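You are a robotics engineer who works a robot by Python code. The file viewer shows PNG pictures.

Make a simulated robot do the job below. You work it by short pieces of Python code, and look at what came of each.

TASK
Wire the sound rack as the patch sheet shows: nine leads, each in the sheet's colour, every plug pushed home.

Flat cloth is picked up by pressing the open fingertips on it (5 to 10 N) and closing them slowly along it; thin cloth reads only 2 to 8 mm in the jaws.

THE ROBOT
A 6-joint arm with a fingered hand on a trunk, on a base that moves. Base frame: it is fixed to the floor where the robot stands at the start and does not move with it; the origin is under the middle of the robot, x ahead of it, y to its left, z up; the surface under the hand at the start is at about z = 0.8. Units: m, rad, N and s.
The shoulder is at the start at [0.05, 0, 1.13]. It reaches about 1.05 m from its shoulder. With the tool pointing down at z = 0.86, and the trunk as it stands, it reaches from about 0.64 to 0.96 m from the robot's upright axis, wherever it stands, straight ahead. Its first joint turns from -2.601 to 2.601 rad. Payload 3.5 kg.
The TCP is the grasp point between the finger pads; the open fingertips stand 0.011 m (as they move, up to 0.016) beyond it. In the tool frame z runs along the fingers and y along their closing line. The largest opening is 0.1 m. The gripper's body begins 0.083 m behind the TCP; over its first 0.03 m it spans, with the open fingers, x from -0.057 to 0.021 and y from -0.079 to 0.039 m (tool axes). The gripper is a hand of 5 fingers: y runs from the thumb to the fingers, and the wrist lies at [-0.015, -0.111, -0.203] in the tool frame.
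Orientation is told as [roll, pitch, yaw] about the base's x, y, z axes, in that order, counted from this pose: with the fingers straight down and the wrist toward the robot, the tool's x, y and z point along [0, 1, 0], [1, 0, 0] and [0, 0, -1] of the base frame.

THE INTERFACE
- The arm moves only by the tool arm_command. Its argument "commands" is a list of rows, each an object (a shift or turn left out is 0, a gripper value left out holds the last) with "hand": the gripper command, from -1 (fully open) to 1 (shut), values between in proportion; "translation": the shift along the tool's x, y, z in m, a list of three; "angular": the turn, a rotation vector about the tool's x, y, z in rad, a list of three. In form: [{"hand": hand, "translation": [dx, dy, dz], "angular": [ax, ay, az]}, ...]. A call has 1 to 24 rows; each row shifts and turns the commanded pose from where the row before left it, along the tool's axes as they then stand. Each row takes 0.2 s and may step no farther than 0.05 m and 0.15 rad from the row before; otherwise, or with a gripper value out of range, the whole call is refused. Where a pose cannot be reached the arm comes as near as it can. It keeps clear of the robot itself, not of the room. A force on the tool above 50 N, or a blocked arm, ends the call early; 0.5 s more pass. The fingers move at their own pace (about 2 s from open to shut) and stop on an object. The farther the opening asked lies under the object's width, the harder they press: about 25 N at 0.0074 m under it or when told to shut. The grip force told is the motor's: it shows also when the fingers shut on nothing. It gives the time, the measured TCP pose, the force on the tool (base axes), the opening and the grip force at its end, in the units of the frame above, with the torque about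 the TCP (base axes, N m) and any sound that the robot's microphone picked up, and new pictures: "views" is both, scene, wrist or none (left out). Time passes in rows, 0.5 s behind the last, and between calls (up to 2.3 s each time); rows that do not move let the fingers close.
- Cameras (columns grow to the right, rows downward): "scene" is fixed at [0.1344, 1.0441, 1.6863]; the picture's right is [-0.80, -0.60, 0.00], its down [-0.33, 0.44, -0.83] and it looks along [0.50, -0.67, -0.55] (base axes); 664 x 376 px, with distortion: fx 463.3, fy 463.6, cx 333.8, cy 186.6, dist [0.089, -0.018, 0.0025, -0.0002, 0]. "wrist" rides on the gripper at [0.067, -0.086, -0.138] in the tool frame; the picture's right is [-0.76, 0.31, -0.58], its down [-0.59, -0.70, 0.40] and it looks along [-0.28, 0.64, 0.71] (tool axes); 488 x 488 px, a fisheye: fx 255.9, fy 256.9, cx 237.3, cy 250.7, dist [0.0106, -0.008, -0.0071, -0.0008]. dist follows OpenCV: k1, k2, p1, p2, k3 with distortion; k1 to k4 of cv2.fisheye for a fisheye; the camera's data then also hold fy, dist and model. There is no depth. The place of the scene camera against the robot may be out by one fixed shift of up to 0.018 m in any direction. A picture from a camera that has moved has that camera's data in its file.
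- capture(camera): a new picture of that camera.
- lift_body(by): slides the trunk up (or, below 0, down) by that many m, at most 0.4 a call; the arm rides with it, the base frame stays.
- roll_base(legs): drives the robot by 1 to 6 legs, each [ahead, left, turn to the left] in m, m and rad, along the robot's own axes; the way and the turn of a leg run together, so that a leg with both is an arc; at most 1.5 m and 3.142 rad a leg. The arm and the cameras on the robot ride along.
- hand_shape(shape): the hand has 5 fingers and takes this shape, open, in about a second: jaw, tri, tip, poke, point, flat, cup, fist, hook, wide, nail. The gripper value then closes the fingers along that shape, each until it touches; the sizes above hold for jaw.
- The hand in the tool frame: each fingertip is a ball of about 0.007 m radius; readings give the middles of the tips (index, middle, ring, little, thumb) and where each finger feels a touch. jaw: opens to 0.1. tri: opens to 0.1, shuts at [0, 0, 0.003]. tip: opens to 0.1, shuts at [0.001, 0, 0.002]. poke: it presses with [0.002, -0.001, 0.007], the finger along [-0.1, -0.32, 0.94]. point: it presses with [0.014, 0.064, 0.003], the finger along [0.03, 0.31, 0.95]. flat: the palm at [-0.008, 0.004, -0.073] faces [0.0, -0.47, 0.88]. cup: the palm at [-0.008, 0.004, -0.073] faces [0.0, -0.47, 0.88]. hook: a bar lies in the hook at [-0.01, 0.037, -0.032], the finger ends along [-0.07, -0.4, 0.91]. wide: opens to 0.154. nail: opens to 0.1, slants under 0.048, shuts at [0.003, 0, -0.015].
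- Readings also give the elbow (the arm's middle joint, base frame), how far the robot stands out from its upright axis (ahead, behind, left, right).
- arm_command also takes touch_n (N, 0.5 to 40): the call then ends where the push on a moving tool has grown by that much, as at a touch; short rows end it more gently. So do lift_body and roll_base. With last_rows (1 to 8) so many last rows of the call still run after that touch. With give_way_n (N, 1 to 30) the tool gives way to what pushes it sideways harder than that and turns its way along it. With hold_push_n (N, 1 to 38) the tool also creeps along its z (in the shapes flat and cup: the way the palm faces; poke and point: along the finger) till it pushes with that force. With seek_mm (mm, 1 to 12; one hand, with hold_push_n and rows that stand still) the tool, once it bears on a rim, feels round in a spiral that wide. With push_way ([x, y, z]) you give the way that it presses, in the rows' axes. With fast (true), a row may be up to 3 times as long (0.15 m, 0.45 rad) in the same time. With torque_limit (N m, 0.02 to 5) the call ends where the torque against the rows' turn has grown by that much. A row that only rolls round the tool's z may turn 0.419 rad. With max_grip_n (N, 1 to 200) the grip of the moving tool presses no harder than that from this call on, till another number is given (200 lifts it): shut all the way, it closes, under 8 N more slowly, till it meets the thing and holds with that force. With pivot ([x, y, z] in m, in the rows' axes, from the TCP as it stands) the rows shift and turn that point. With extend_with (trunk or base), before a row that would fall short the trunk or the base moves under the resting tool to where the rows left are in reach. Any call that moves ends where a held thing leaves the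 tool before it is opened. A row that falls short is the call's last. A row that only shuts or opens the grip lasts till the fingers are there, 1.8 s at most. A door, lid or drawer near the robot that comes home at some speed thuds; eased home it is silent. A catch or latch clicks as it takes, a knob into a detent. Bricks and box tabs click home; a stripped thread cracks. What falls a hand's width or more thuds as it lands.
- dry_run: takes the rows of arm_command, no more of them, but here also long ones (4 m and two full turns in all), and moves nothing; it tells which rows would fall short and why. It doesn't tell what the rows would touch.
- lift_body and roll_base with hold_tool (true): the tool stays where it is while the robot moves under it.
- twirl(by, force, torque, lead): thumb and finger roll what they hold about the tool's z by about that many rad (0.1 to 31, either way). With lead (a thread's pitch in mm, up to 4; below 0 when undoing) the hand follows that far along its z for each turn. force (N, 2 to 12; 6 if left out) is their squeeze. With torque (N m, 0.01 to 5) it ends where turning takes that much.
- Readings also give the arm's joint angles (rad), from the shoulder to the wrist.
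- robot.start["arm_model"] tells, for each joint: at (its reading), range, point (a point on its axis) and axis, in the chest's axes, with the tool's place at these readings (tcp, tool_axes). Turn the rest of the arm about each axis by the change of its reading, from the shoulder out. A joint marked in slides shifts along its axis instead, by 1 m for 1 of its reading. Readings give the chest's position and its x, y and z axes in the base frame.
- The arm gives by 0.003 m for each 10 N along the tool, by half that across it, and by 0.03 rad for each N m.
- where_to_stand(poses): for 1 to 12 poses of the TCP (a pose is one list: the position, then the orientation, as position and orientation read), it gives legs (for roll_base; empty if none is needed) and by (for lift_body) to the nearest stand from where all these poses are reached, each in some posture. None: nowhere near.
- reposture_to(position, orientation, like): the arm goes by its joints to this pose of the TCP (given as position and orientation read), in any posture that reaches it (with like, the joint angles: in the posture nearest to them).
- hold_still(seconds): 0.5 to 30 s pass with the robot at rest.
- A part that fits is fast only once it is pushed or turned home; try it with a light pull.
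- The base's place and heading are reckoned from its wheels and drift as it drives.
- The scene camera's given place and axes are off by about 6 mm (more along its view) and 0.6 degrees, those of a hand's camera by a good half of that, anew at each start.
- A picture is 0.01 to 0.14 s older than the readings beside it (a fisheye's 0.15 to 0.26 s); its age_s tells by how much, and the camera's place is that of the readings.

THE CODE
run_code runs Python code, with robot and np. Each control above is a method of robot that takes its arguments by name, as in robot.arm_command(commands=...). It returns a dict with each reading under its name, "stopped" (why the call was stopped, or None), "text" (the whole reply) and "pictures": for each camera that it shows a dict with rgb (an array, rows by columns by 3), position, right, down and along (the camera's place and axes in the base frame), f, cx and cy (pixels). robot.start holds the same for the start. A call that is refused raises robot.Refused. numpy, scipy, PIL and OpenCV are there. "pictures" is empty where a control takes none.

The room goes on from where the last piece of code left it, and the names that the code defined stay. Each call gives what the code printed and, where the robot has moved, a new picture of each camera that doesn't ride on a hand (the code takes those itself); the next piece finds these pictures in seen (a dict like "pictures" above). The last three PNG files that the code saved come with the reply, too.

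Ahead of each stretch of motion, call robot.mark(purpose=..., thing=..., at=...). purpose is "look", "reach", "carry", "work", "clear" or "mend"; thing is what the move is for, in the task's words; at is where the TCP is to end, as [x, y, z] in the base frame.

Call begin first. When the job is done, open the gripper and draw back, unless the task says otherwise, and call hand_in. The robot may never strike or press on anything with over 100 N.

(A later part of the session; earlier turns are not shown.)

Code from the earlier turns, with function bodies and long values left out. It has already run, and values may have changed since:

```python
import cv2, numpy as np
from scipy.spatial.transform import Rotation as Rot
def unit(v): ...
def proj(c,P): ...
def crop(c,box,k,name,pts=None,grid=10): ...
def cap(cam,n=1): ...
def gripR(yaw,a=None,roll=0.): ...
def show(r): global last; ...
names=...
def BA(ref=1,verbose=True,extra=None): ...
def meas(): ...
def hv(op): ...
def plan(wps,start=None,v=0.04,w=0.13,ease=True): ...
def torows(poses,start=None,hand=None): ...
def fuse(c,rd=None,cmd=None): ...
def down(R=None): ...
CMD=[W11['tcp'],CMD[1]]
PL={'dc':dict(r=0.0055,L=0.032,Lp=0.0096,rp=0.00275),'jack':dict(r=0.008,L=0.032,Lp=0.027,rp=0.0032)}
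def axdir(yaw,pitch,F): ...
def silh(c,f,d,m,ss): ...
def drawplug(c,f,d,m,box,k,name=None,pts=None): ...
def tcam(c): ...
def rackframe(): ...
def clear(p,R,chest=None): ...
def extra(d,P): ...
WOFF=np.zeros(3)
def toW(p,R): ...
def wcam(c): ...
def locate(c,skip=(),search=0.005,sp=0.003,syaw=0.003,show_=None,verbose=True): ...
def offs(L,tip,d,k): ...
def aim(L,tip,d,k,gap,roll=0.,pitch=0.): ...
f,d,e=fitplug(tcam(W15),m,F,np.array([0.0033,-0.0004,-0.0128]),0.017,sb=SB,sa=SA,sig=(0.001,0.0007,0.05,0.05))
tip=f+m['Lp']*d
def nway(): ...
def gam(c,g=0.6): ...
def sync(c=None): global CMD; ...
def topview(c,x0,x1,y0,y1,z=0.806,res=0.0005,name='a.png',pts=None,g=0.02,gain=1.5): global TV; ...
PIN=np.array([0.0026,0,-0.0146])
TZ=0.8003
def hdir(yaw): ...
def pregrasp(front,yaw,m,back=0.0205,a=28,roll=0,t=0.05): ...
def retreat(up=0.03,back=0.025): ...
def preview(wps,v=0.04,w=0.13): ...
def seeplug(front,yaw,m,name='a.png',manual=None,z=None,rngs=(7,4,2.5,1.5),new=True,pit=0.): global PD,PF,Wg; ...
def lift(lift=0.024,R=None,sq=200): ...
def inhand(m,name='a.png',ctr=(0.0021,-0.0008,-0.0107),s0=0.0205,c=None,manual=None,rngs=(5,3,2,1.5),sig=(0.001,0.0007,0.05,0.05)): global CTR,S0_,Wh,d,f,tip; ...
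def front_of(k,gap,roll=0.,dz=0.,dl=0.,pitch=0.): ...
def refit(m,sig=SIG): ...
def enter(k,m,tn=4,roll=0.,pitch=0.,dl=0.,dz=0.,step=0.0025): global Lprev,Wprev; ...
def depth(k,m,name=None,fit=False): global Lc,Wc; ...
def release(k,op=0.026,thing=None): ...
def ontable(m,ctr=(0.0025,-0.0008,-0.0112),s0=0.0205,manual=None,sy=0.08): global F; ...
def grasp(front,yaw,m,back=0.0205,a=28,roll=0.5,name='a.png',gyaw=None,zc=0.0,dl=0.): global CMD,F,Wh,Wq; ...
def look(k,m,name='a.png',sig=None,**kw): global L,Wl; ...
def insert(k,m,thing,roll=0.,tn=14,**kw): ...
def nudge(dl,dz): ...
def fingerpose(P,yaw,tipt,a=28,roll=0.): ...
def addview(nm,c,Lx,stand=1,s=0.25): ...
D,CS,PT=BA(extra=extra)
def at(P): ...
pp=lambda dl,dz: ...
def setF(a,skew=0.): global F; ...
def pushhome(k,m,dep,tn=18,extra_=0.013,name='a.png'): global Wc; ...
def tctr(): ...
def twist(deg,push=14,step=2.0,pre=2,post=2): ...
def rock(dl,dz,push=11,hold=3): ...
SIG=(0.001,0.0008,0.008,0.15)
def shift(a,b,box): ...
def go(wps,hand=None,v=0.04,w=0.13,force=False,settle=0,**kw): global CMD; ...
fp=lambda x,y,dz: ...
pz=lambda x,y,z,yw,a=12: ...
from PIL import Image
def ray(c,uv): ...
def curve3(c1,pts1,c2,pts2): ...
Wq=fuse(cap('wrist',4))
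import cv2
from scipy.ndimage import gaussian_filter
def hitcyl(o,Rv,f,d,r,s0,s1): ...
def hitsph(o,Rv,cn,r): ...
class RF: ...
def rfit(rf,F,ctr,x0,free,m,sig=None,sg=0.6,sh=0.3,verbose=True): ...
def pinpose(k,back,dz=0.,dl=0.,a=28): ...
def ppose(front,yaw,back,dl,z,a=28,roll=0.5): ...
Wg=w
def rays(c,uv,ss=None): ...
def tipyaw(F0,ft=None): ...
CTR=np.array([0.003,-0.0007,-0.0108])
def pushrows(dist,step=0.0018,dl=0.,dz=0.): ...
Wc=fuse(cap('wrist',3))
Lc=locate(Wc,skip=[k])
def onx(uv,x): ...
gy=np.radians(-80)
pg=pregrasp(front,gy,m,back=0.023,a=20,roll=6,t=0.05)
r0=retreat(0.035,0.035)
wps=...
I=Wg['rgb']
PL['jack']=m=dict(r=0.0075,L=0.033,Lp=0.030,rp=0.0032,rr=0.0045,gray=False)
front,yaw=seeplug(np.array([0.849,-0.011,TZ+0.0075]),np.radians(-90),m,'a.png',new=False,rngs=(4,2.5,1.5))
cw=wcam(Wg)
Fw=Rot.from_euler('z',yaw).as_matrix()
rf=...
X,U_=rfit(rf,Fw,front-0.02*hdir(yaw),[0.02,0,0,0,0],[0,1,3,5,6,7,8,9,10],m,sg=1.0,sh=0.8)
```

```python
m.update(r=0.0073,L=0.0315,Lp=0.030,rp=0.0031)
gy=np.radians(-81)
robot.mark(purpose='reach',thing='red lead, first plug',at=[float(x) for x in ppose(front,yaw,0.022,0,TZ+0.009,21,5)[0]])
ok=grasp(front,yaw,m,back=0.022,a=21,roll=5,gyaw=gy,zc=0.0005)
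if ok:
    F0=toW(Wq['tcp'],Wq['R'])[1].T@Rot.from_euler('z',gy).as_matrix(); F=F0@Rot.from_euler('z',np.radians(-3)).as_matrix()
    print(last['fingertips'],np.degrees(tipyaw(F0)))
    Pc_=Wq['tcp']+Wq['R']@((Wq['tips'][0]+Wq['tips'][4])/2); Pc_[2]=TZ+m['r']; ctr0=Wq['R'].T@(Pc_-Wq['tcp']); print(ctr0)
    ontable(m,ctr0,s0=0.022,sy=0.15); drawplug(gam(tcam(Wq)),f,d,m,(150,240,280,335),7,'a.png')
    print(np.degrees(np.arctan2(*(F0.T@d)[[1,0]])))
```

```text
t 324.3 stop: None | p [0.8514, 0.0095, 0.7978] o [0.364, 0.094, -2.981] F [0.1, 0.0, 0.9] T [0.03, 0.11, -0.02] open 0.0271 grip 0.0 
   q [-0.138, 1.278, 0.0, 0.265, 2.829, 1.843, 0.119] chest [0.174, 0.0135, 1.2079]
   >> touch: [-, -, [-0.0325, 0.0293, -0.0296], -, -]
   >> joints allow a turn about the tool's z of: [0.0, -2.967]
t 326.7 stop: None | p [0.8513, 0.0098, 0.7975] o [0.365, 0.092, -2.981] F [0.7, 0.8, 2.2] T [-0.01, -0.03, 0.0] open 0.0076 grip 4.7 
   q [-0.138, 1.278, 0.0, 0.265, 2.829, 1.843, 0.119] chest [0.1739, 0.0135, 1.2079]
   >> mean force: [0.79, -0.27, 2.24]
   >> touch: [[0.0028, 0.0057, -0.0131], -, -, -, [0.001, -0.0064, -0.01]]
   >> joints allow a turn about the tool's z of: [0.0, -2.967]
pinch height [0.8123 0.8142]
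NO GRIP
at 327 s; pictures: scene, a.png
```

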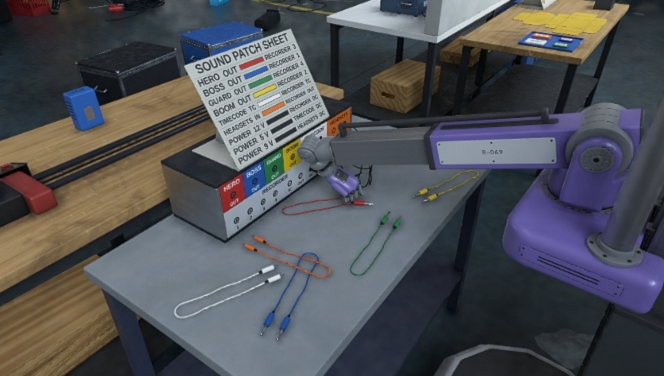

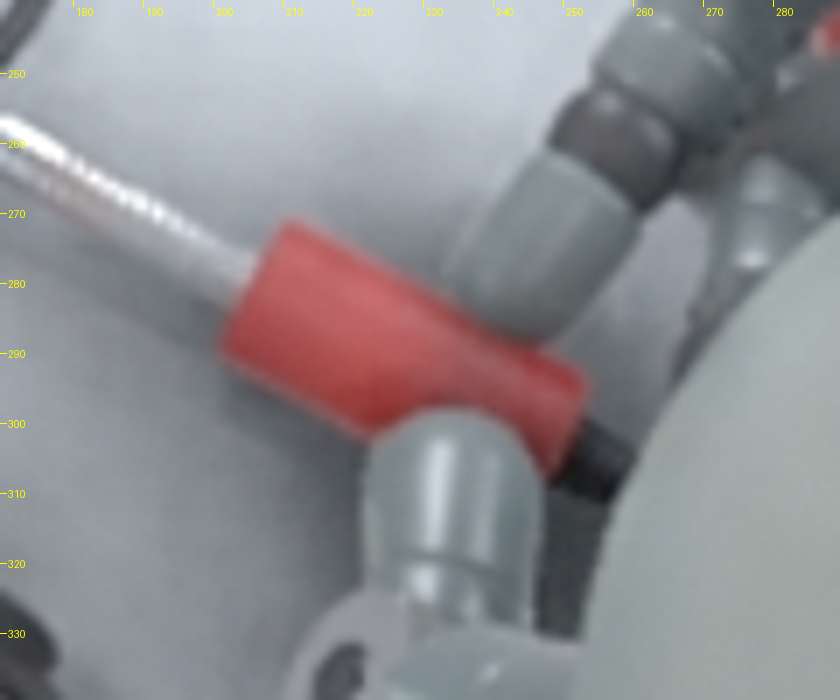

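```python
robot.mark(purpose='mend',thing='red lead, first plug: deeper hold',at=[float(x) for x in meas()[0]-[0,0,0.003]])
show(robot.arm_command(commands=[{'hand':hv(0.0155)}]))
p_,R_=meas(); G=p_+R_@PIN; R=gripR(gy,np.radians(20),np.radians(2)); sync()
go([(np.r_[G[:2],TZ+0.0095]-R@PIN,R)],v=0.003,w=0.04,touch_n=4,force=True)
show(robot.arm_command(commands=[{},{},{'hand':1.0},{'hand':1.0}],max_grip_n=5,hold_push_n=3,push_way=down()))
Wq=sync(fuse(cap('wrist',3)))
def afterclose(gy,s0=0.022,sy=0.15,y0=0.):
    global F0,F,ctr0
    hz=(Wq['tcp']+Wq['tips'][[0,4]]@Wq['R'].T)[:,2]; print('pinch height over axis mm',((hz-TZ-m['r'])*1e3).round(1))
    F0=toW(Wq['tcp'],Wq['R'])[1].T@Rot.from_euler('z',gy).as_matrix(); F=F0@Rot.from_euler('z',y0).as_matrix()
    Pc_=Wq['tcp']+Wq['R']@((Wq['tips'][0]+Wq['tips'][4])/2); Pc_[2]=TZ+m['r']; ctr0=Wq['R'].T@(Pc_-Wq['tcp'])
    ontable(m,ctr0,s0=s0,sy=sy); drawplug(gam(tcam(Wq)),f,d,m,(150,240,280,335),7,'a.png')
    print('ctr0',ctr0,'yaw in hand %.1f, tip line %.1f'%(np.degrees(np.arctan2(*(F0.T@d)[[1,0]])),np.degrees(tipyaw(F0))))
afterclose(gy,y0=-0.05)
```

```text
t 328.0 stop: None | p [0.8518, 0.0094, 0.7971] o [0.365, 0.092, -2.981] F [-0.1, 0.9, 0.9] T [0.02, -0.02, 0.02] open 0.0162 grip 0.0 
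   q [-0.138, 1.276, 0.0, 0.265, 2.829, 1.843, 0.12] chest [0.174, 0.0135, 1.2078]
   >> mean force: [0.19, 0.18, 1.11]
   >> joints allow a turn about the tool's z of: [0.0, -2.967]
t 329.4 stop: None | p [0.8499, 0.0092, 0.7942] o [0.346, 0.03, -2.985] F [-0.7, 0.5, 0.3] T [0.0, -0.01, 0.01] open 0.0162 grip 0.0 
   q [-0.134, 1.272, 0.0, 0.278, 2.836, 1.897, 0.093] chest [0.1741, 0.0135, 1.2078]
   >> joints allow a turn about the tool's z of: [0.0, -3.142]
t 331.2 stop: None | p [0.8512, 0.0087, 0.7933] o [0.346, 0.03, -2.985] F [1.0, -0.3, 1.7] T [0.0, -0.02, 0.0] open 0.0102 grip 2.8 
   q [-0.134, 1.269, 0.0, 0.279, 2.834, 1.894, 0.093] chest [0.1739, 0.0135, 1.2079]
   >> mean force: [-0.08, -0.27, 1.78]
   >> touch: [[0.0033, 0.0083, -0.0131], -, -, -, [0.0021, -0.0066, -0.0151]]
   >> joints allow a turn about the tool's z of: [0.0, -3.142]
pinch height over axis mm [-0.2  0.9]
fit: front 22.5 mm ahead, off left/up 0.7 -0.1 mm, yaw 1.8 pitch 0.0 deg, rms 0.11 px
ctr0 [ 0.0028 -0.0006 -0.0145] yaw in hand -1.1, tip line 2.0
at 331 s; pictures: scene, a.png
```

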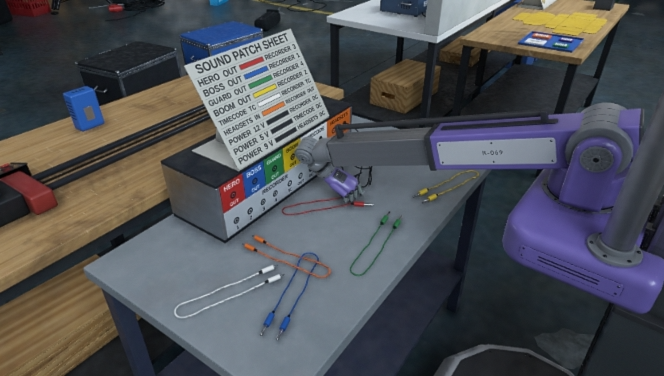

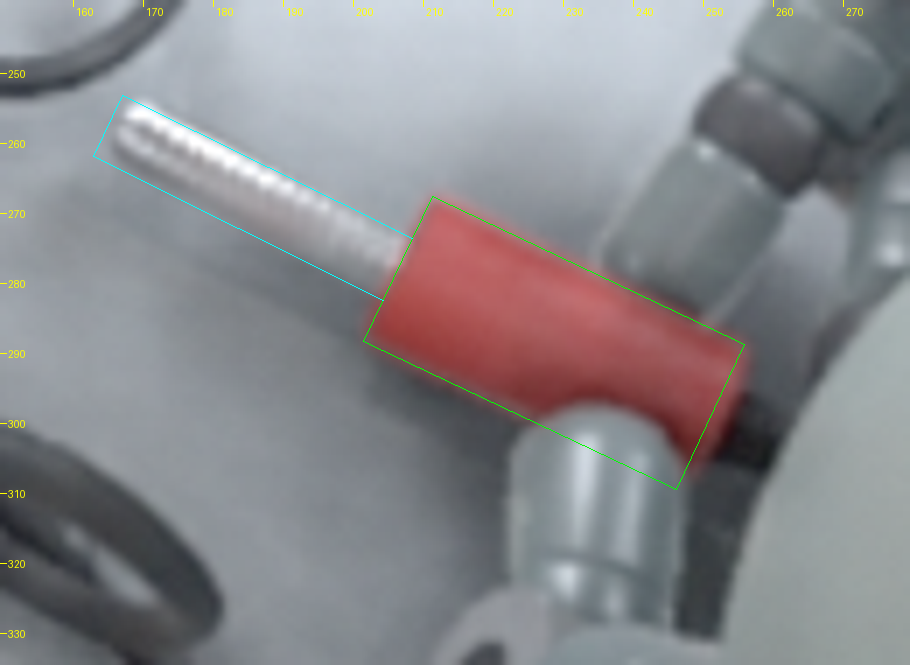

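```python
k='R3'
robot.mark(purpose='carry',thing='red lead to RECORDER 3',at=[float(x) for x in front_of(k,0.012)[0]])
show(robot.arm_command(commands=[{'hand':1.0}],max_grip_n=12))
wps=[(CMD[0]+[-0.002,0.004,0.03],gripR(np.radians(-79),np.radians(20),np.radians(2))),(np.array([0.84,0.13,0.865]),gripR(np.radians(-30),np.radians(20))),(np.array([0.87,0.245,0.855]),gripR(np.radians(0),np.radians(20)))]
preview(wps,0.025); go(wps,hand=1.0,v=0.025,settle=2,max_grip_n=200)
Wh=fuse(cap('wrist',6),cmd=CMD[0])
inhand(m,'a.png',ctr0,0.0225,sig=SIG,c=Wh); print(last['fingertips'],np.degrees(tipyaw(F0)))
Image.fromarray(np.clip(gam(Wh)['rgb'],0,255).astype(np.uint8)).resize((976,976)).save('w.png')
```

```text
t 332.0 stop: None | p [0.8511, 0.0088, 0.7932] o [0.346, 0.03, -2.985] F [-0.1, 0.6, 2.5] T [0.02, 0.02, 0.07] open 0.0094 grip 6.7 
   q [-0.134, 1.269, 0.0, 0.278, 2.834, 1.894, 0.093] chest [0.1739, 0.0135, 1.2079]
   >> mean force: [0.46, 0.28, 1.83]
   >> touch: [[0.0025, 0.0085, -0.0139], -, -, -, [0.0038, -0.0066, -0.0142]]
   >> joints allow a turn about the tool's z of: [0.0, -3.142]
rows 14 margins [2.0191 0.6187 0.0571 0.0351 0.0952 2.2292] jump 0.09 q [-0.5465  1.3217  0.      0.2005  2.4213  1.4631 -0.7727] {'wrist': 0.019, 'base': 0.054, 'cam': 0.05, 'fore': 0.083, 'palm': 0.103, 'kn': 0.157}
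t 335.6 stop: None | p [0.8718, 0.2457, 0.8537] o [0.354, -0.004, -1.574] F [0.7, 0.1, -0.5] T [0.01, 0.0, -0.01] open 0.0085 grip 11.3 
   q [-0.552, 1.321, 0.0, 0.201, 2.416, 1.464, -0.764] chest [0.1751, 0.0138, 1.2081]
   >> mean force: [0.25, 0.26, -0.35]
   >> touch: [[0.0035, 0.0065, -0.014], -, -, -, [0.0028, -0.0067, -0.0147]]
   >> joints allow a turn about the tool's z of: [0.873, -1.745]
fit: front 22.1 mm ahead, off left/up 0.3 -0.3 mm, yaw -0.0 pitch -6.5 deg, rms 0.38 px
[[0.0033, 0.0119, -0.0145], [-0.0084, -0.0148, -0.0486], [-0.0239, -0.0192, -0.0545], [-0.0322, -0.0173, -0.062], [0.0034, -0.0118, -0.0149]] 0.10796957265408895
at 336 s; pictures: scene, a.png, w.png
```

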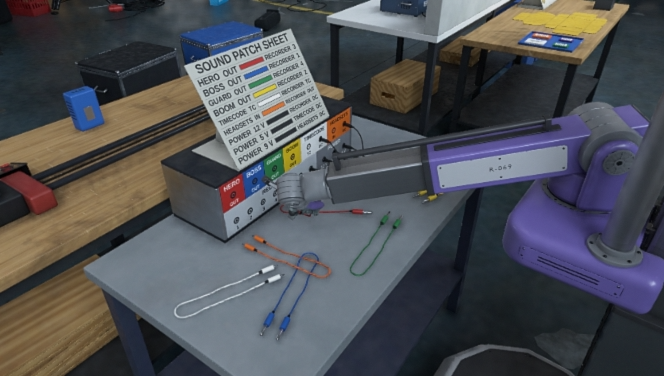

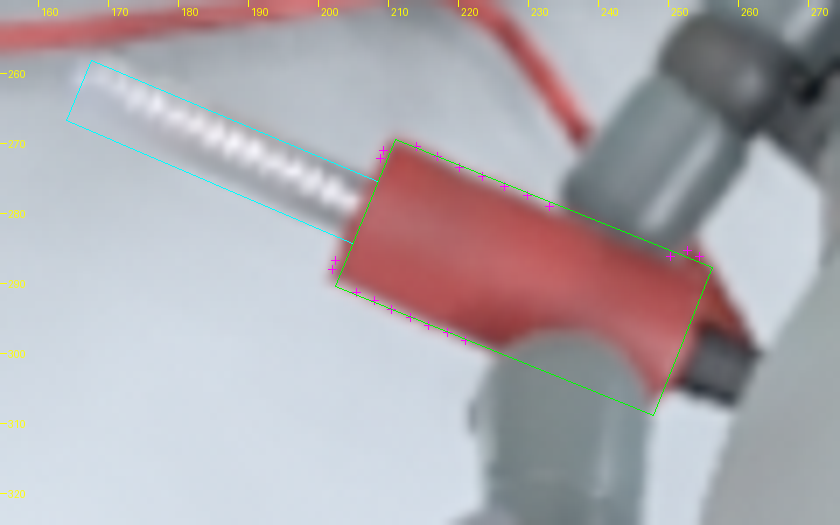

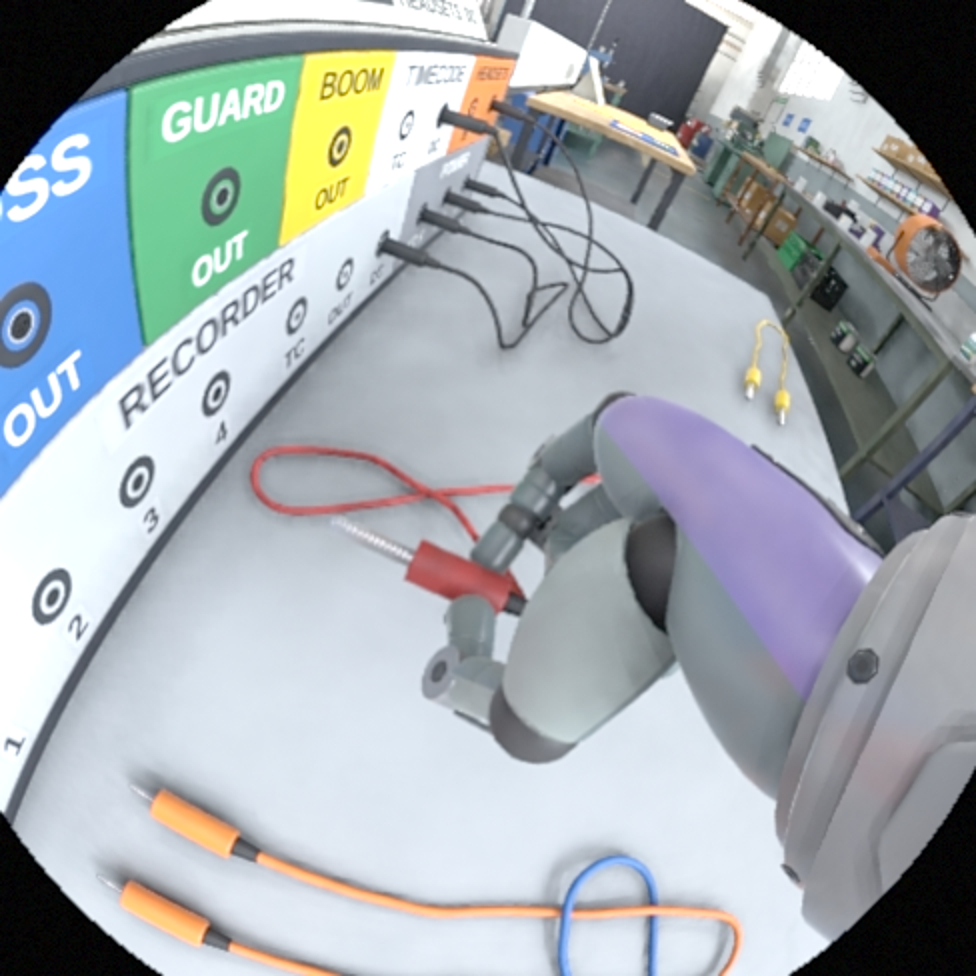

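```python
L=locate(Wh,show_='b.png')
def fingermask(W,pad=2.0):
    """polygons round index tip, thumb tip and the ball of the thumb, from the fingertip readings"""
    tc=tcam(W); ft=W['tips']; out=[]
    for i,dv in ((0,(0.55,-0.83)),(4,(-0.05,1.0))):
        u=proj(tc,[ft[i]])[0]; r_=0.0078/np.linalg.norm(ft[i]-tc['position'])*259+pad; dv=unit(np.array(dv))
        t=np.linspace(0,2*np.pi,24); pts=np.r_[u+r_*np.c_[np.cos(t),np.sin(t)],u+30*dv+r_*1.1*np.c_[np.cos(t),np.sin(t)]]
        out.append(cv2.convexHull(pts.astype(np.float32)).reshape(-1,2))
    out.append(np.array([(259,292),(268,278),(300,270),(300,340),(250,340),(253,315)],float))
    return out
ex=fingermask(Wh)+[[(246,275),(270,275),(270,300),(256,296),(254,290),(248,286)],[(150,245),(245,245),(242,272),(232,268),(222,255),(160,258)]]
ex[0]=np.array([(233,278),(240,262),(262,262),(254,286),(248,287),(234,281)])
rf=RF(tcam(Wh),m,f,d,excl=ex,ss=4)
X,U_=rfit(rf,F0,ctr0,[0.022,0.0,0,0.0,-0.06],[0,1,2,3,4,5,7,8],m,sig={1:0.0006,2:0.0008,5:0.0002},sg=0.9,sh=0.3); rf.showfit(*U_,'a.png',5)
```

```text
locate ['GUARD', 'BOOM', 'T_TC', 'R2', 'R3', 'R4', 'R_TC', 'R_OUT'] shift mm [-2.3 -0.5  0.4] rot deg [ 0.04 -0.02  0.11] max res px 0.19
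s 22.2 left 0.2 up -1.4 yaw -2.4±0.2 pitch -4.4±0.3 r 7.19 L 31.50 sg 1.16 sh 0.51 Lp 30.00 rp 3.10 rms 6.64
at 336 s; pictures: b.png, a.png
```

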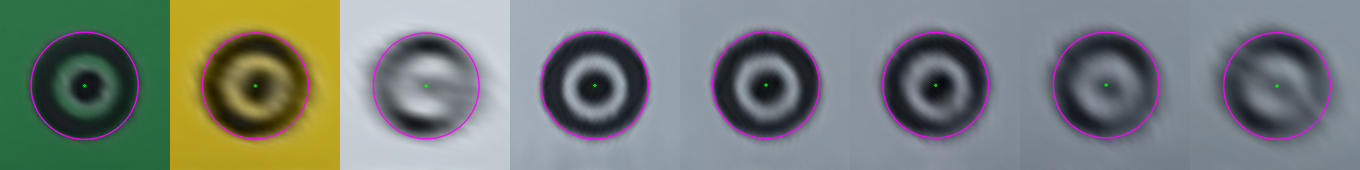

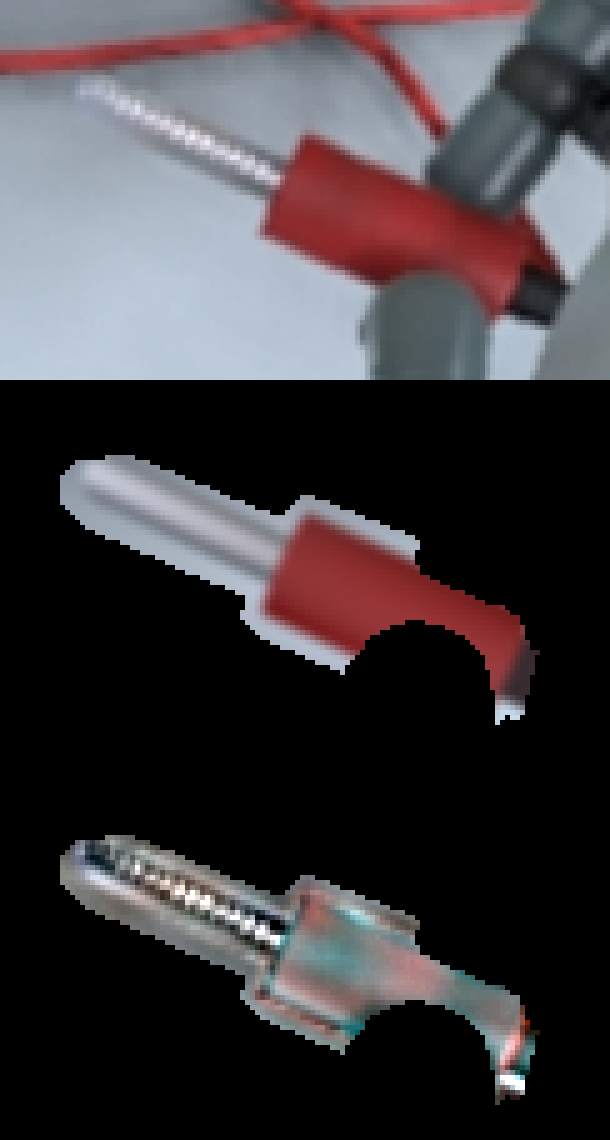

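```python
addview('w_r3',Wh,L)
def hats(a,n): 
    kn=np.linspace(-1,1,n); h=kn[1]-kn[0]; return [np.clip(1-np.abs(a-k_)/h,0,1) for k_ in kn]
def basis(s,f,d,m,sg):
    o=s.c['position']; Rv=s.Rv; ss=s.ss
    tb,side,nb,sb=hitcyl(o,Rv,f,d,m['r'],-m['L'],0)
    tp,_,np_,sp=hitcyl(o,Rv,f,d,m['rp'],0,m['Lp']-m['rp']); tsp=hitsph(o,Rv,f+(m['Lp']-m['rp'])*d,m['rp']); cap_=tsp<tp; tp=np.minimum(tp,tsp)
    tr,_,nr,_=hitcyl(o,Rv,f,d,m.get('rr',0.0037),-m['L']-0.012,-m['L'])
    T=np.stack([tb,tp,tr]); w=T.argmin(0); any_=np.isfinite(T.min(0))
    v=unit(o-f-((o-f)@d)*d); e=np.cross(d,v)
    mb=(any_&(w==0)); mp=any_&(w==1); mr=any_&(w==2); a=np.clip(np.nan_to_num(nb@e),-1,1); sn=np.clip(np.nan_to_num(sb)/m['L']+0.5,-1,1)
    ap=np.clip(np.nan_to_num(np_@e),-1,1); spn=np.clip(np.nan_to_num(sp)/m['Lp']-0.5,-1,1)
    H,W=any_.shape; yy,xx=np.mgrid[-1:1:H*1j,-1:1:W*1j]; bg=~any_; ms=mb&side
    tt=np.linalg.norm(f-o)-((f-o)@v*0); nrm=v; tq=((f-o)@nrm)/(Rv@nrm); q=o+Rv*tq[...,None]-f; ac=np.clip((q@e)/0.012,-1.5,1.5); al=(q@d)/0.03
    Bs=[bg,bg*al,bg*al*al,bg*al**3,bg*ac,bg*ac*ac,bg*ac*al,bg*ac*ac*al,bg*ac*al*al]+[ms*h for h in hats(a,5)]+[ms*sn,ms*sn*a,ms*sn*sn,ms*sn*sn*a,mb&~side]+[mp*h for h in hats(ap,5)]+[mp*spn,mp*spn*ap,mp*spn*spn,mp&cap_,mr]
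    out=np.stack([cv2.resize(b.astype(np.float32),(W//ss,H//ss),interpolation=cv2.INTER_AREA) for b in Bs],-1)
    return gaussian_filter(out,(sg,sg,0),mode='nearest'),1-out[...,0]
RF.basis=basis
exq=fingermask(Wq); exq[0]=np.array([(232,275),(240,262),(262,262),(254,284),(248,285),(234,279)])
dq=axdir(np.radians(-1.1),0,F0); rq=RF(tcam(Wq),m,ctr0+0.0225*dq,dq,excl=exq,ss=4)
X,U_=rfit(rq,F0,ctr0,[0.0225,0.0005,0,-0.02,0.0],[0,1,3,5,6,7,8,9,10],m,sg=1.0,sh=0.3)
m2=dict(m,r=X[5],L=X[6],Lp=X[9],rp=X[10])
X,U_=rfit(rq,F0,ctr0,X[:5],[0,1,2,3,4],m2,sig={1:0.0006,2:0.0008},sg=X[7],sh=X[8]); rq.showfit(*U_,'b.png',4)
rf=RF(tcam(Wh),m2,f,d,excl=ex,ss=4)
X,U_=rfit(rf,F0,ctr0,[0.022,0.0,0,0.0,-0.06],[0,1,2,3,4],m2,sig={1:0.0006,2:0.0008},sg=X[7],sh=X[8]); rf.showfit(*U_,'a.png',4)
```

```text
s 22.4 left 0.4 up 0.0 yaw -1.7±0.1 pitch 0.0±0.0 r 7.22 L 31.86 sg 0.91 sh -0.11 Lp 29.44 rp 2.84 rms 6.40
s 22.5 left -0.2 up -1.2 yaw 0.9±0.2 pitch 4.5±0.2 r 7.22 L 31.86 sg 0.91 sh -0.11 Lp 29.44 rp 2.84 rms 6.66
s 22.4 left -0.4 up -2.5 yaw -0.3±0.2 pitch -1.8±0.3 r 7.22 L 31.86 sg 0.91 sh -0.11 Lp 29.44 rp 2.84 rms 5.49
at 336 s; pictures: b.png, a.png
```

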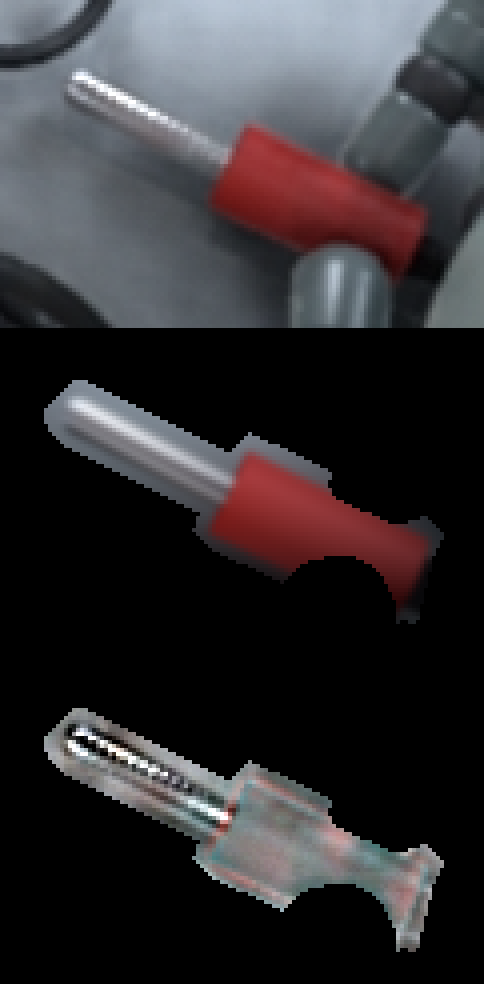

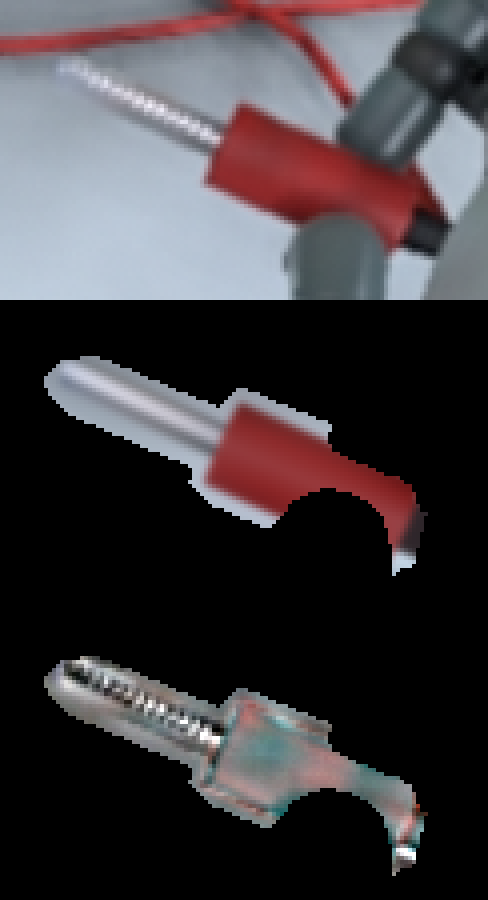

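```python
def chrom(c,wv):
    c=dict(c); g=np.asarray(c['rgb'],float)@np.array(wv); c['rgb']=np.repeat(g[...,None],3,2)+30; return c
def pinpoly(c,f,d,m,pad=0.0008):
    a,b=silh(c,f,d,dict(r=m['rp']+pad),np.array([-0.003,-m['Lp']-0.01])); return proj(c,[a[0],a[1],b[1],b[0]])
mg=dict(m,r=0.0072,L=0.0318,Lp=0.0295,rp=0.003,gray=True)
for nm,W_,ex_,f_,d_,x_ in (('table',Wq,exq,ctr0+0.0225*dq,dq,[0.0225,0.0004,0,-0.03,0.0]),('hand',Wh,ex,f,d,[0.022,0.0,0,0.0,-0.06])):
    for wv in ([1,-0.5,-0.5],[0,0.5,0.5]):
        cc=chrom(tcam(W_),wv); r_=RF(cc,mg,f_,d_,excl=list(ex_)+[pinpoly(cc,f_,d_,mg,0.003)],ss=5,pad=3)
        print(nm,wv,end=' '); X,U_=rfit(r_,F0,ctr0,x_,[0,1,2,3,4,5,6,7],mg,sig={1:0.0005,2:0.0005,6:0.0005},sg=1.1,sh=0.3)
        if wv[0]==1: r_.showfit(*U_,'a.png' if nm=='hand' else 'b.png',5)
```

```text
table [1, -0.5, -0.5] s 22.4 left 0.3 up -0.7 yaw -0.2±0.4 pitch 2.8±0.6 r 7.33 L 31.75 sg 1.41 sh 0.30 Lp 29.50 rp 3.00 rms 2.11
table [0, 0.5, 0.5] s 22.4 left 0.2 up 0.1 yaw -1.2±0.7 pitch -0.5±1.1 r 6.83 L 31.83 sg 0.94 sh 0.30 Lp 29.50 rp 3.00 rms 2.36
hand [1, -0.5, -0.5] s 22.6 left 0.7 up -0.6 yaw 1.9±0.8 pitch 3.0±1.2 r 7.14 L 31.55 sg 1.34 sh 0.30 Lp 29.50 rp 3.00 rms 3.28
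hand [0, 0.5, 0.5] s 22.5 left 0.4 up -0.9 yaw 0.9±0.4 pitch -0.3±0.7 r 7.16 L 31.53 sg 1.02 sh 0.30 Lp 29.50 rp 3.00 rms 3.50
at 336 s; pictures: b.png, a.png
```

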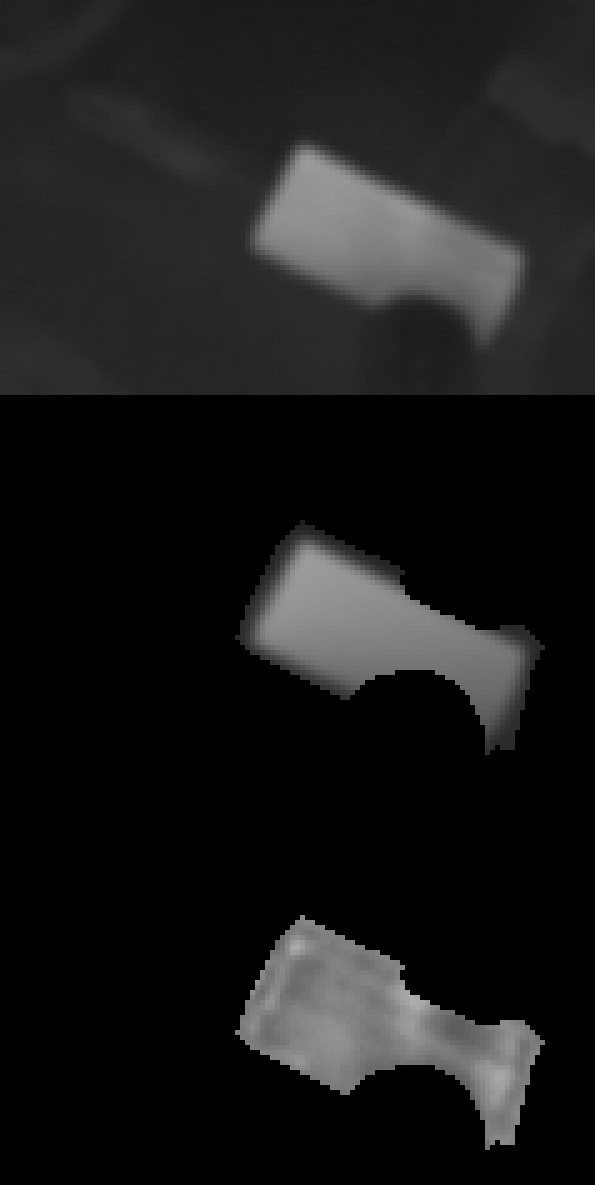

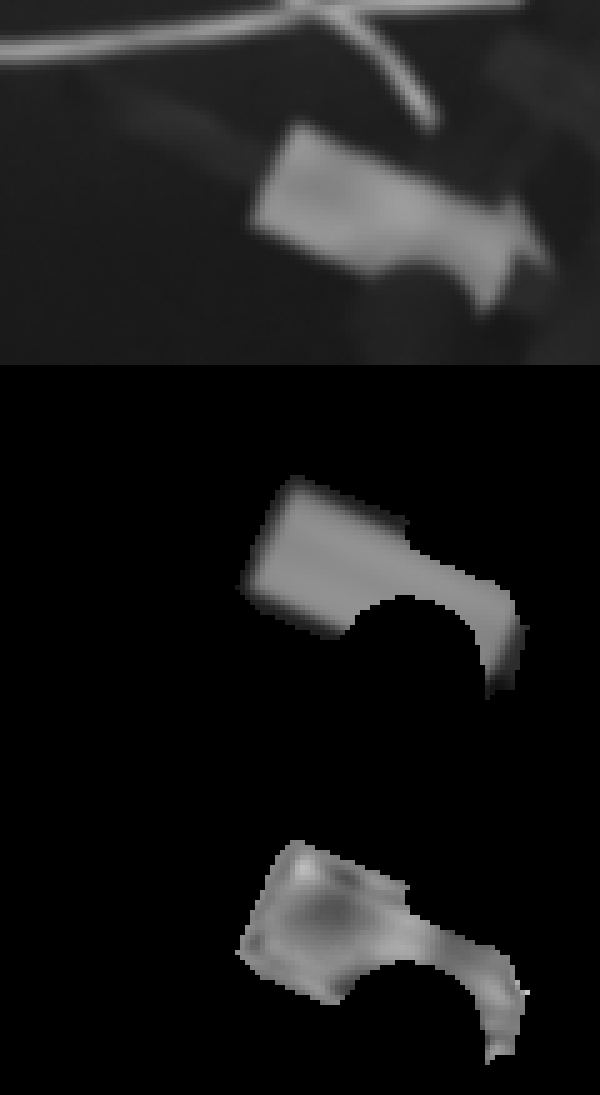

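```python
old={k_:PT[k_].copy() for k_ in names}
D,CS,PT=BA(extra=extra)
print({k_:((PT[k_]-old[k_])*1e3).round(1).tolist() for k_ in names})
def setplug(F0_,ctr,X):
    global f,d,tip,F,CTR,S0_
    d=axdir(X[3],X[4],F0_); CTR=ctr+F0_@np.array([0,X[1],X[2]]); f=CTR+X[0]*d; tip=f+m['Lp']*d; S0_=X[0]; F=F0_@Rot.from_euler('z',X[3]).as_matrix()
m.update(r=0.0072,L=0.0317,Lp=0.0295,rp=0.003,gray=True)
setplug(F0,ctr0,[0.0225,0.0005,-0.0007,np.radians(0.6),0.])
wps=[front_of(k,0.03),front_of(k,0.008)]
preview(wps,0.014); go(wps,hand=1.0,v=0.014,settle=2)
Wl=fuse(cap('wrist',5),cmd=CMD[0]); L=locate(Wl); e=offs(L,tip,d,k); n,l=rackframe()
drawplug(gam(L,0.8),L['tcp']+L['R']@f,L['R']@d,m,(125,225,275,325),7,'a.png',proj(L,[PT[k],PT[k]+(e@n)*n])); print(np.degrees(tipyaw(F0)))
```

```text
he [ 0.0018 -0.0007 -0.0004  0.0004  0.0025  0.0023] +- [0.0005 0.0006 0.0011 0.0011 0.0013 0.0013]
sc [ 0.0035 -0.0108 -0.013   0.0064  0.0037  0.0087] +- [0.0046 0.003  0.004  0.002  0.0034 0.0027]
rack [1.0061 0.0307 0.939  0.8513] +- [0.0005 0.0018 0.0011 0.0011]
tz [0.7999] +- [0.0007]
st [-0.0037  0.0012 -0.0003] +- [0.0009 0.0009 0.0013]
sy [ 0.3666  0.2821  0.197   0.1121  0.0313 -0.0323 -0.1083 -0.1721  0.3686  0.3139  0.2592  0.2042  0.1343  0.0794  0.0246 -0.0503 -0.1102 -0.1701]
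S0 27 0.15 0.68; W0 26 0.15 0.71; W2 18 0.15 0.49; W3 17 0.23 0.56; W4 9 0.61 1.32; W9 1 0.26 0.26; W14 8 0.06 0.13; W10 1 0.12 0.16; G1 10 0.12 0.27; G2 4 0.03 0.07; G3 4 0.11 0.27; w_r3 8 0.09 0.2; 
{'HERO': [0.9, -0.1, -0.3], 'BOSS': [0.8, -0.1, -0.3], 'GUARD': [0.6, -0.1, -0.3], 'BOOM': [0.5, -0.2, -0.3], 'T_TC': [0.4, -0.2, -0.3], 'T_DC': [0.3, -0.3, -0.3], 'H_IN': [0.1, -0.2, -0.3], 'H_DC': [0.0, -0.2, -0.3], 'R1': [0.9, -0.1, -0.2], 'R2': [0.8, -0.0, -0.2], 'R3': [0.7, -0.2, -0.2], 'R4': [0.6, -0.1, -0.2], 'R_TC': [0.5, -0.2, -0.2], 'R_OUT': [0.4, -0.2, -0.2], 'R_DC': [0.4, -0.2, -0.2], 'P12': [0.2, -0.2, -0.2], 'Pb': [0.1, -0.2, -0.2], 'Pc': [0.0, -0.2, -0.2]}
rows 7 margins [2.0215 0.6511 0.0657 0.4418 0.5482 2.1864] jump 0.01 q [-0.5089  1.3197  0.      0.2659  2.4137  1.4259 -0.8156] {'wrist': 0.093, 'base': 0.079, 'cam': 0.024, 'fore': 0.146, 'palm': 0.061, 'kn': 0.086}
t 337.4 stop: None | p [0.9409, 0.2571, 0.838] o [0.351, -0.005, -1.558] F [-0.4, -0.4, -0.3] T [-0.02, 0.03, -0.01] open 0.0085 grip 11.3 
   q [-0.515, 1.321, 0.0, 0.267, 2.409, 1.433, -0.805] chest [0.1753, 0.0138, 1.2081]
   >> mean force: [0.4, 0.39, 0.04]
   >> touch: [[0.0036, 0.0072, -0.0145], -, -, -, [0.0026, -0.0068, -0.015]]
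   >> joints allow a turn about the tool's z of: [0.873, -1.745]
locate ['BOSS', 'GUARD', 'BOOM', 'R1', 'R2', 'R3', 'R4'] shift mm [-1.4  0.6 -0.3] rot deg [-0.07  0.09  0.  ] max res px 0.23
pin vs R3: gap 8.8 left 0.3 up 0.1 mm; axis yaw -0.4 pitch 0.2 deg
0.10796957265408895
at 337 s; pictures: scene, a.png
```

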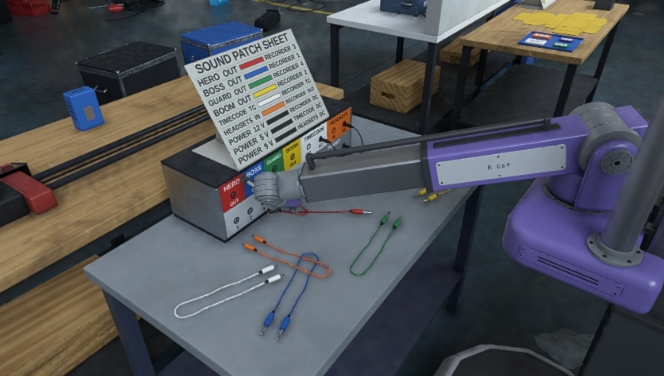

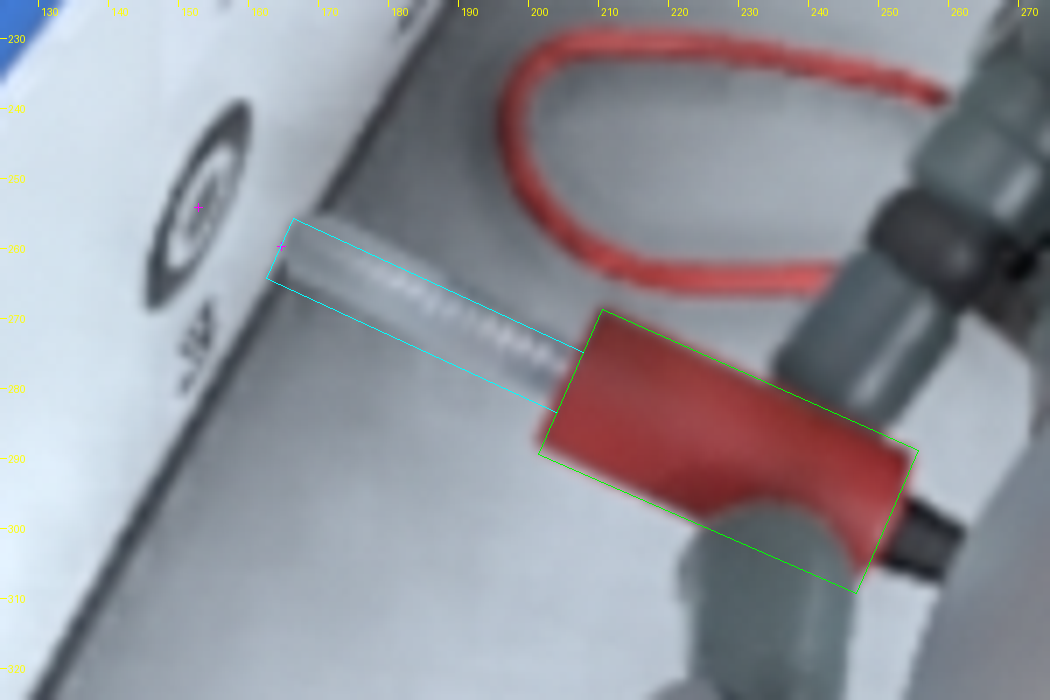

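```python
def refit(W_,wv,ex_=(),name='b.png',ty=None,sigy=0.03):
    """body-only rendered fit; starts from the present f,d"""
    cc=chrom(tcam(W_),wv); fm=fingermask(W_,1.5)
    u=proj(cc,[W_['tips'][0]])[0]; a,b=silh(cc,f,d,m,np.array([0,m['L']])); e0,e1=proj(cc,a); t=unit(e1-e0); nn=np.array([-t[1],t[0]]); nn*=np.sign(nn[1])
    u0=e0+((u-e0)@t)*t; fm[0]=np.array([u0-12*t+3*nn,u0+12*t+3*nn,u0+22*t-25*nn,u0-12*t-25*nn])
    r_=RF(cc,m,f,d,excl=fm+list(ex_)+[pinpoly(cc,f,d,m,0.003)],ss=5,pad=3)
    dd=F0.T@d; o=F0.T@(f-S0_*d-ctr0); y0=np.arctan2(dd[1],dd[0]) if ty is None else ty
    X,U_=rfit(r_,F0,ctr0,[S0_,o[1],o[2],y0,np.arcsin(dd[2])],[0,1,2,3,4,5,6,7],m,sig={1:0.0005,2:0.0005,3:sigy,5:0.0003,6:0.0005},sg=1.05,sh=0.3)
    if name: r_.showfit(*U_,name,4)
    return X
X1=refit(Wl,[0,0.5,0.5]); X2=refit(Wl,[1,-0.5,-0.5],name=None)
setplug(F0,ctr0,0.7*X1+0.3*X2); e=offs(L,tip,d,k)
drawplug(gam(L,0.8),L['tcp']+L['R']@f,L['R']@d,m,(125,225,275,325),7,'a.png',proj(L,[PT[k],PT[k]+(e@n)*n]))
```

```text
s 22.9 left -0.2 up -1.4 yaw -0.6±0.3 pitch -0.9±0.5 r 7.15 L 31.21 sg 0.95 sh 0.30 Lp 29.50 rp 3.00 rms 3.44
s 22.8 left 0.5 up -0.7 yaw -0.8±0.4 pitch 0.4±0.7 r 7.07 L 31.74 sg 1.41 sh 0.30 Lp 29.50 rp 3.00 rms 1.35
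pin vs R3: gap 8.4 left -1.3 up -0.9 mm; axis yaw -1.7 pitch -0.3 deg
at 337 s; pictures: b.png, a.png
```

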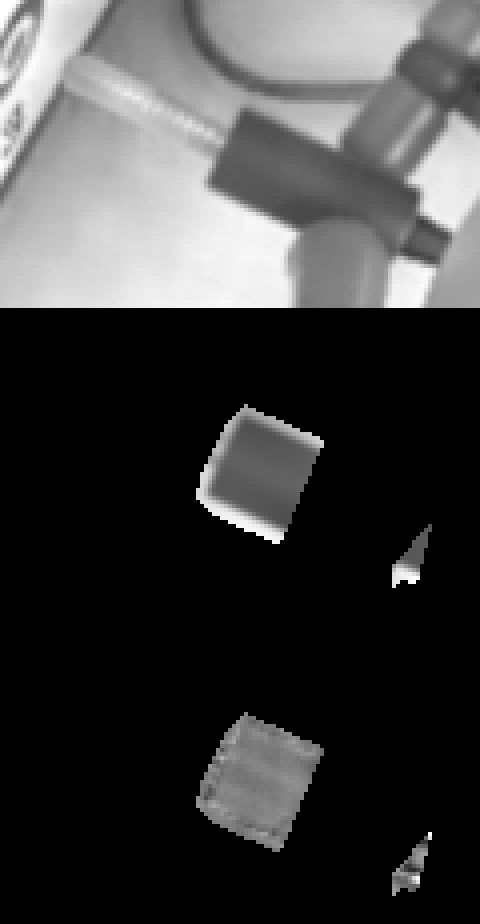

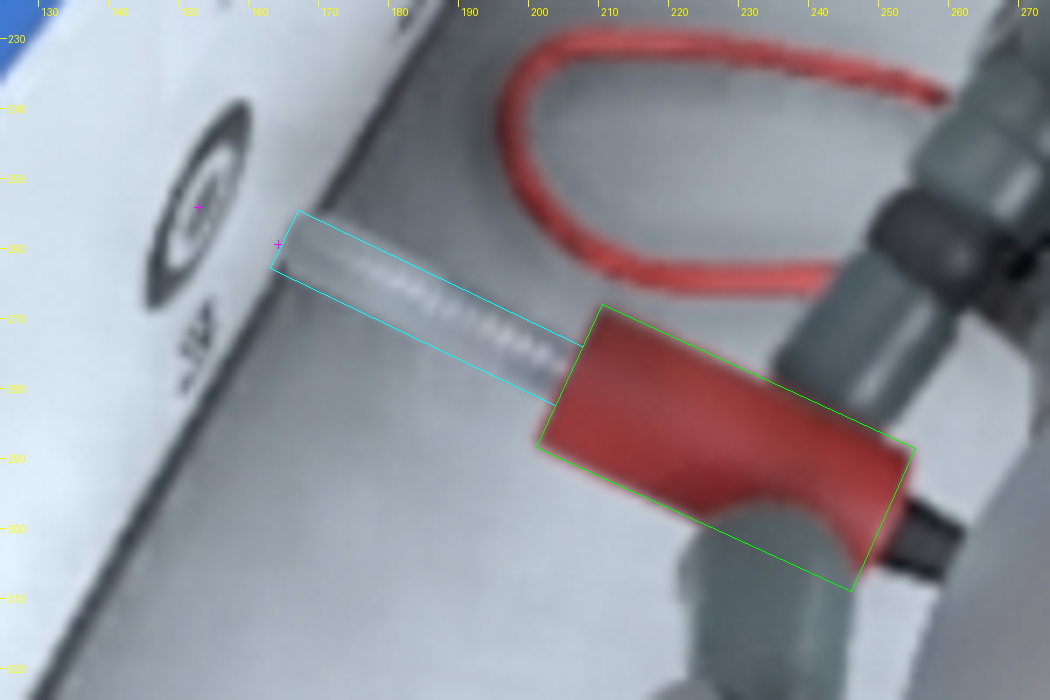

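```python
def feed(k,dep,tn=4,roll=0.,dl=0.,dz=0.,step=0.0025):
    n,l=rackframe(); o=dl*l+[0,0,dz]
    a1=aim(L,tip,d,k,0.003,roll); a2=aim(L,tip,d,k,-dep,roll); a1=(a1[0]+o,a1[1]); a2=(a2[0]+o,a2[1])
    ps=plan([a1],v=0.004,w=0.04,ease=False)+plan([a2],start=a1,v=step,ease=False)
    show(robot.arm_command(commands=torows(ps),touch_n=tn)); sync()
    return depth(k,m)
def view(k,name='a.png',back=(0.0,0.01,0.02)):
    n,l=rackframe(); crop(gam(Wc,0.7),(150,235,280,330),8,name,proj(Lc,[PT[k]-b*n for b in back]))
robot.mark(purpose='work',thing='red lead into RECORDER 3',at=[float(x) for x in front_of(k,-m['Lp'])[0]])
dep=feed(k,0.013); view(k)
```

```text
t 339.8 stop: None | p [0.962, 0.2586, 0.838] o [0.356, 0.005, -1.528] F [-2.8, -0.2, 0.0] T [-0.04, -0.04, 0.0] open 0.0081 grip 24.5 
   q [-0.497, 1.326, 0.0, 0.279, 2.41, 1.4, -0.838] chest [0.1749, 0.0137, 1.2081]
   >> touch: [[0.0047, 0.0067, -0.013], -, -, -, [0.0034, -0.0074, -0.0134]]
   >> joints allow a turn about the tool's z of: [0.698, -1.571]
pin vs R3: gap -11.9 left -0.2 up -0.0 mm; axis yaw 0.1 pitch 0.0 deg
at 340 s; pictures: scene, a.png
```

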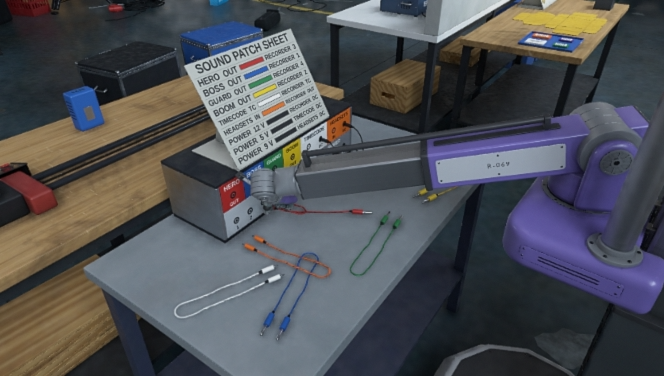

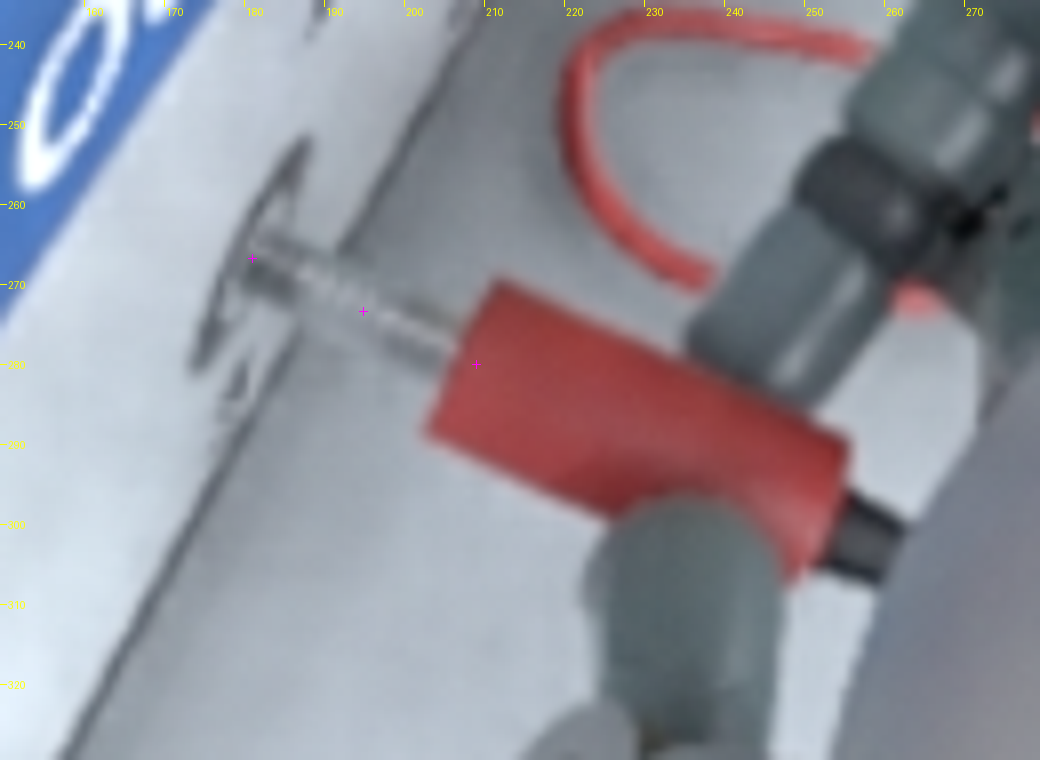

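```python
def lean(deg,adv,step=0.002):
    n,l=rackframe(); p,R=CMD; c0=p+R@CTR; lo=Rot.from_euler('z',-WOFF[2]).apply(l); no=Rot.from_euler('z',-WOFF[2]).apply(n); N=max(int(np.ceil(adv/step)),int(np.ceil(deg/2))); out=[]
    for i in range(1,N+1):
        Ri=Rot.from_rotvec(-lo*np.radians(deg)*i/N).as_matrix()@R; out.append((c0+no*adv*i/N-Ri@CTR,Ri))
    return out
ps=lean(8,0.008); print(np.degrees(np.arcsin(ps[-1][1][0,2])),clear(*ps[-1])['cam'])
show(robot.arm_command(commands=torows(ps),touch_n=10)); sync()
dep=depth(k,m); view(k)
```

```text
28.36170104813237 0.020299806472513893
t 341.0 stop: None | p [0.9688, 0.2575, 0.8379] o [0.494, 0.0, -1.527] F [-6.0, -1.6, -0.6] T [0.07, -0.01, -0.07] open 0.0078 grip 24.9 
   q [-0.51, 1.306, 0.0, 0.271, 2.323, 1.318, -0.716] chest [0.1747, 0.0136, 1.2081]
   >> touch: [[0.0045, 0.0069, -0.0151], -, -, -, [0.0017, -0.007, -0.0136]]
   >> joints allow a turn about the tool's z of: [0.873, -1.745]
pin vs R3: gap -18.1 left 0.7 up 6.7 mm; axis yaw 0.1 pitch 6.8 deg
at 341 s; pictures: scene, a.png
```

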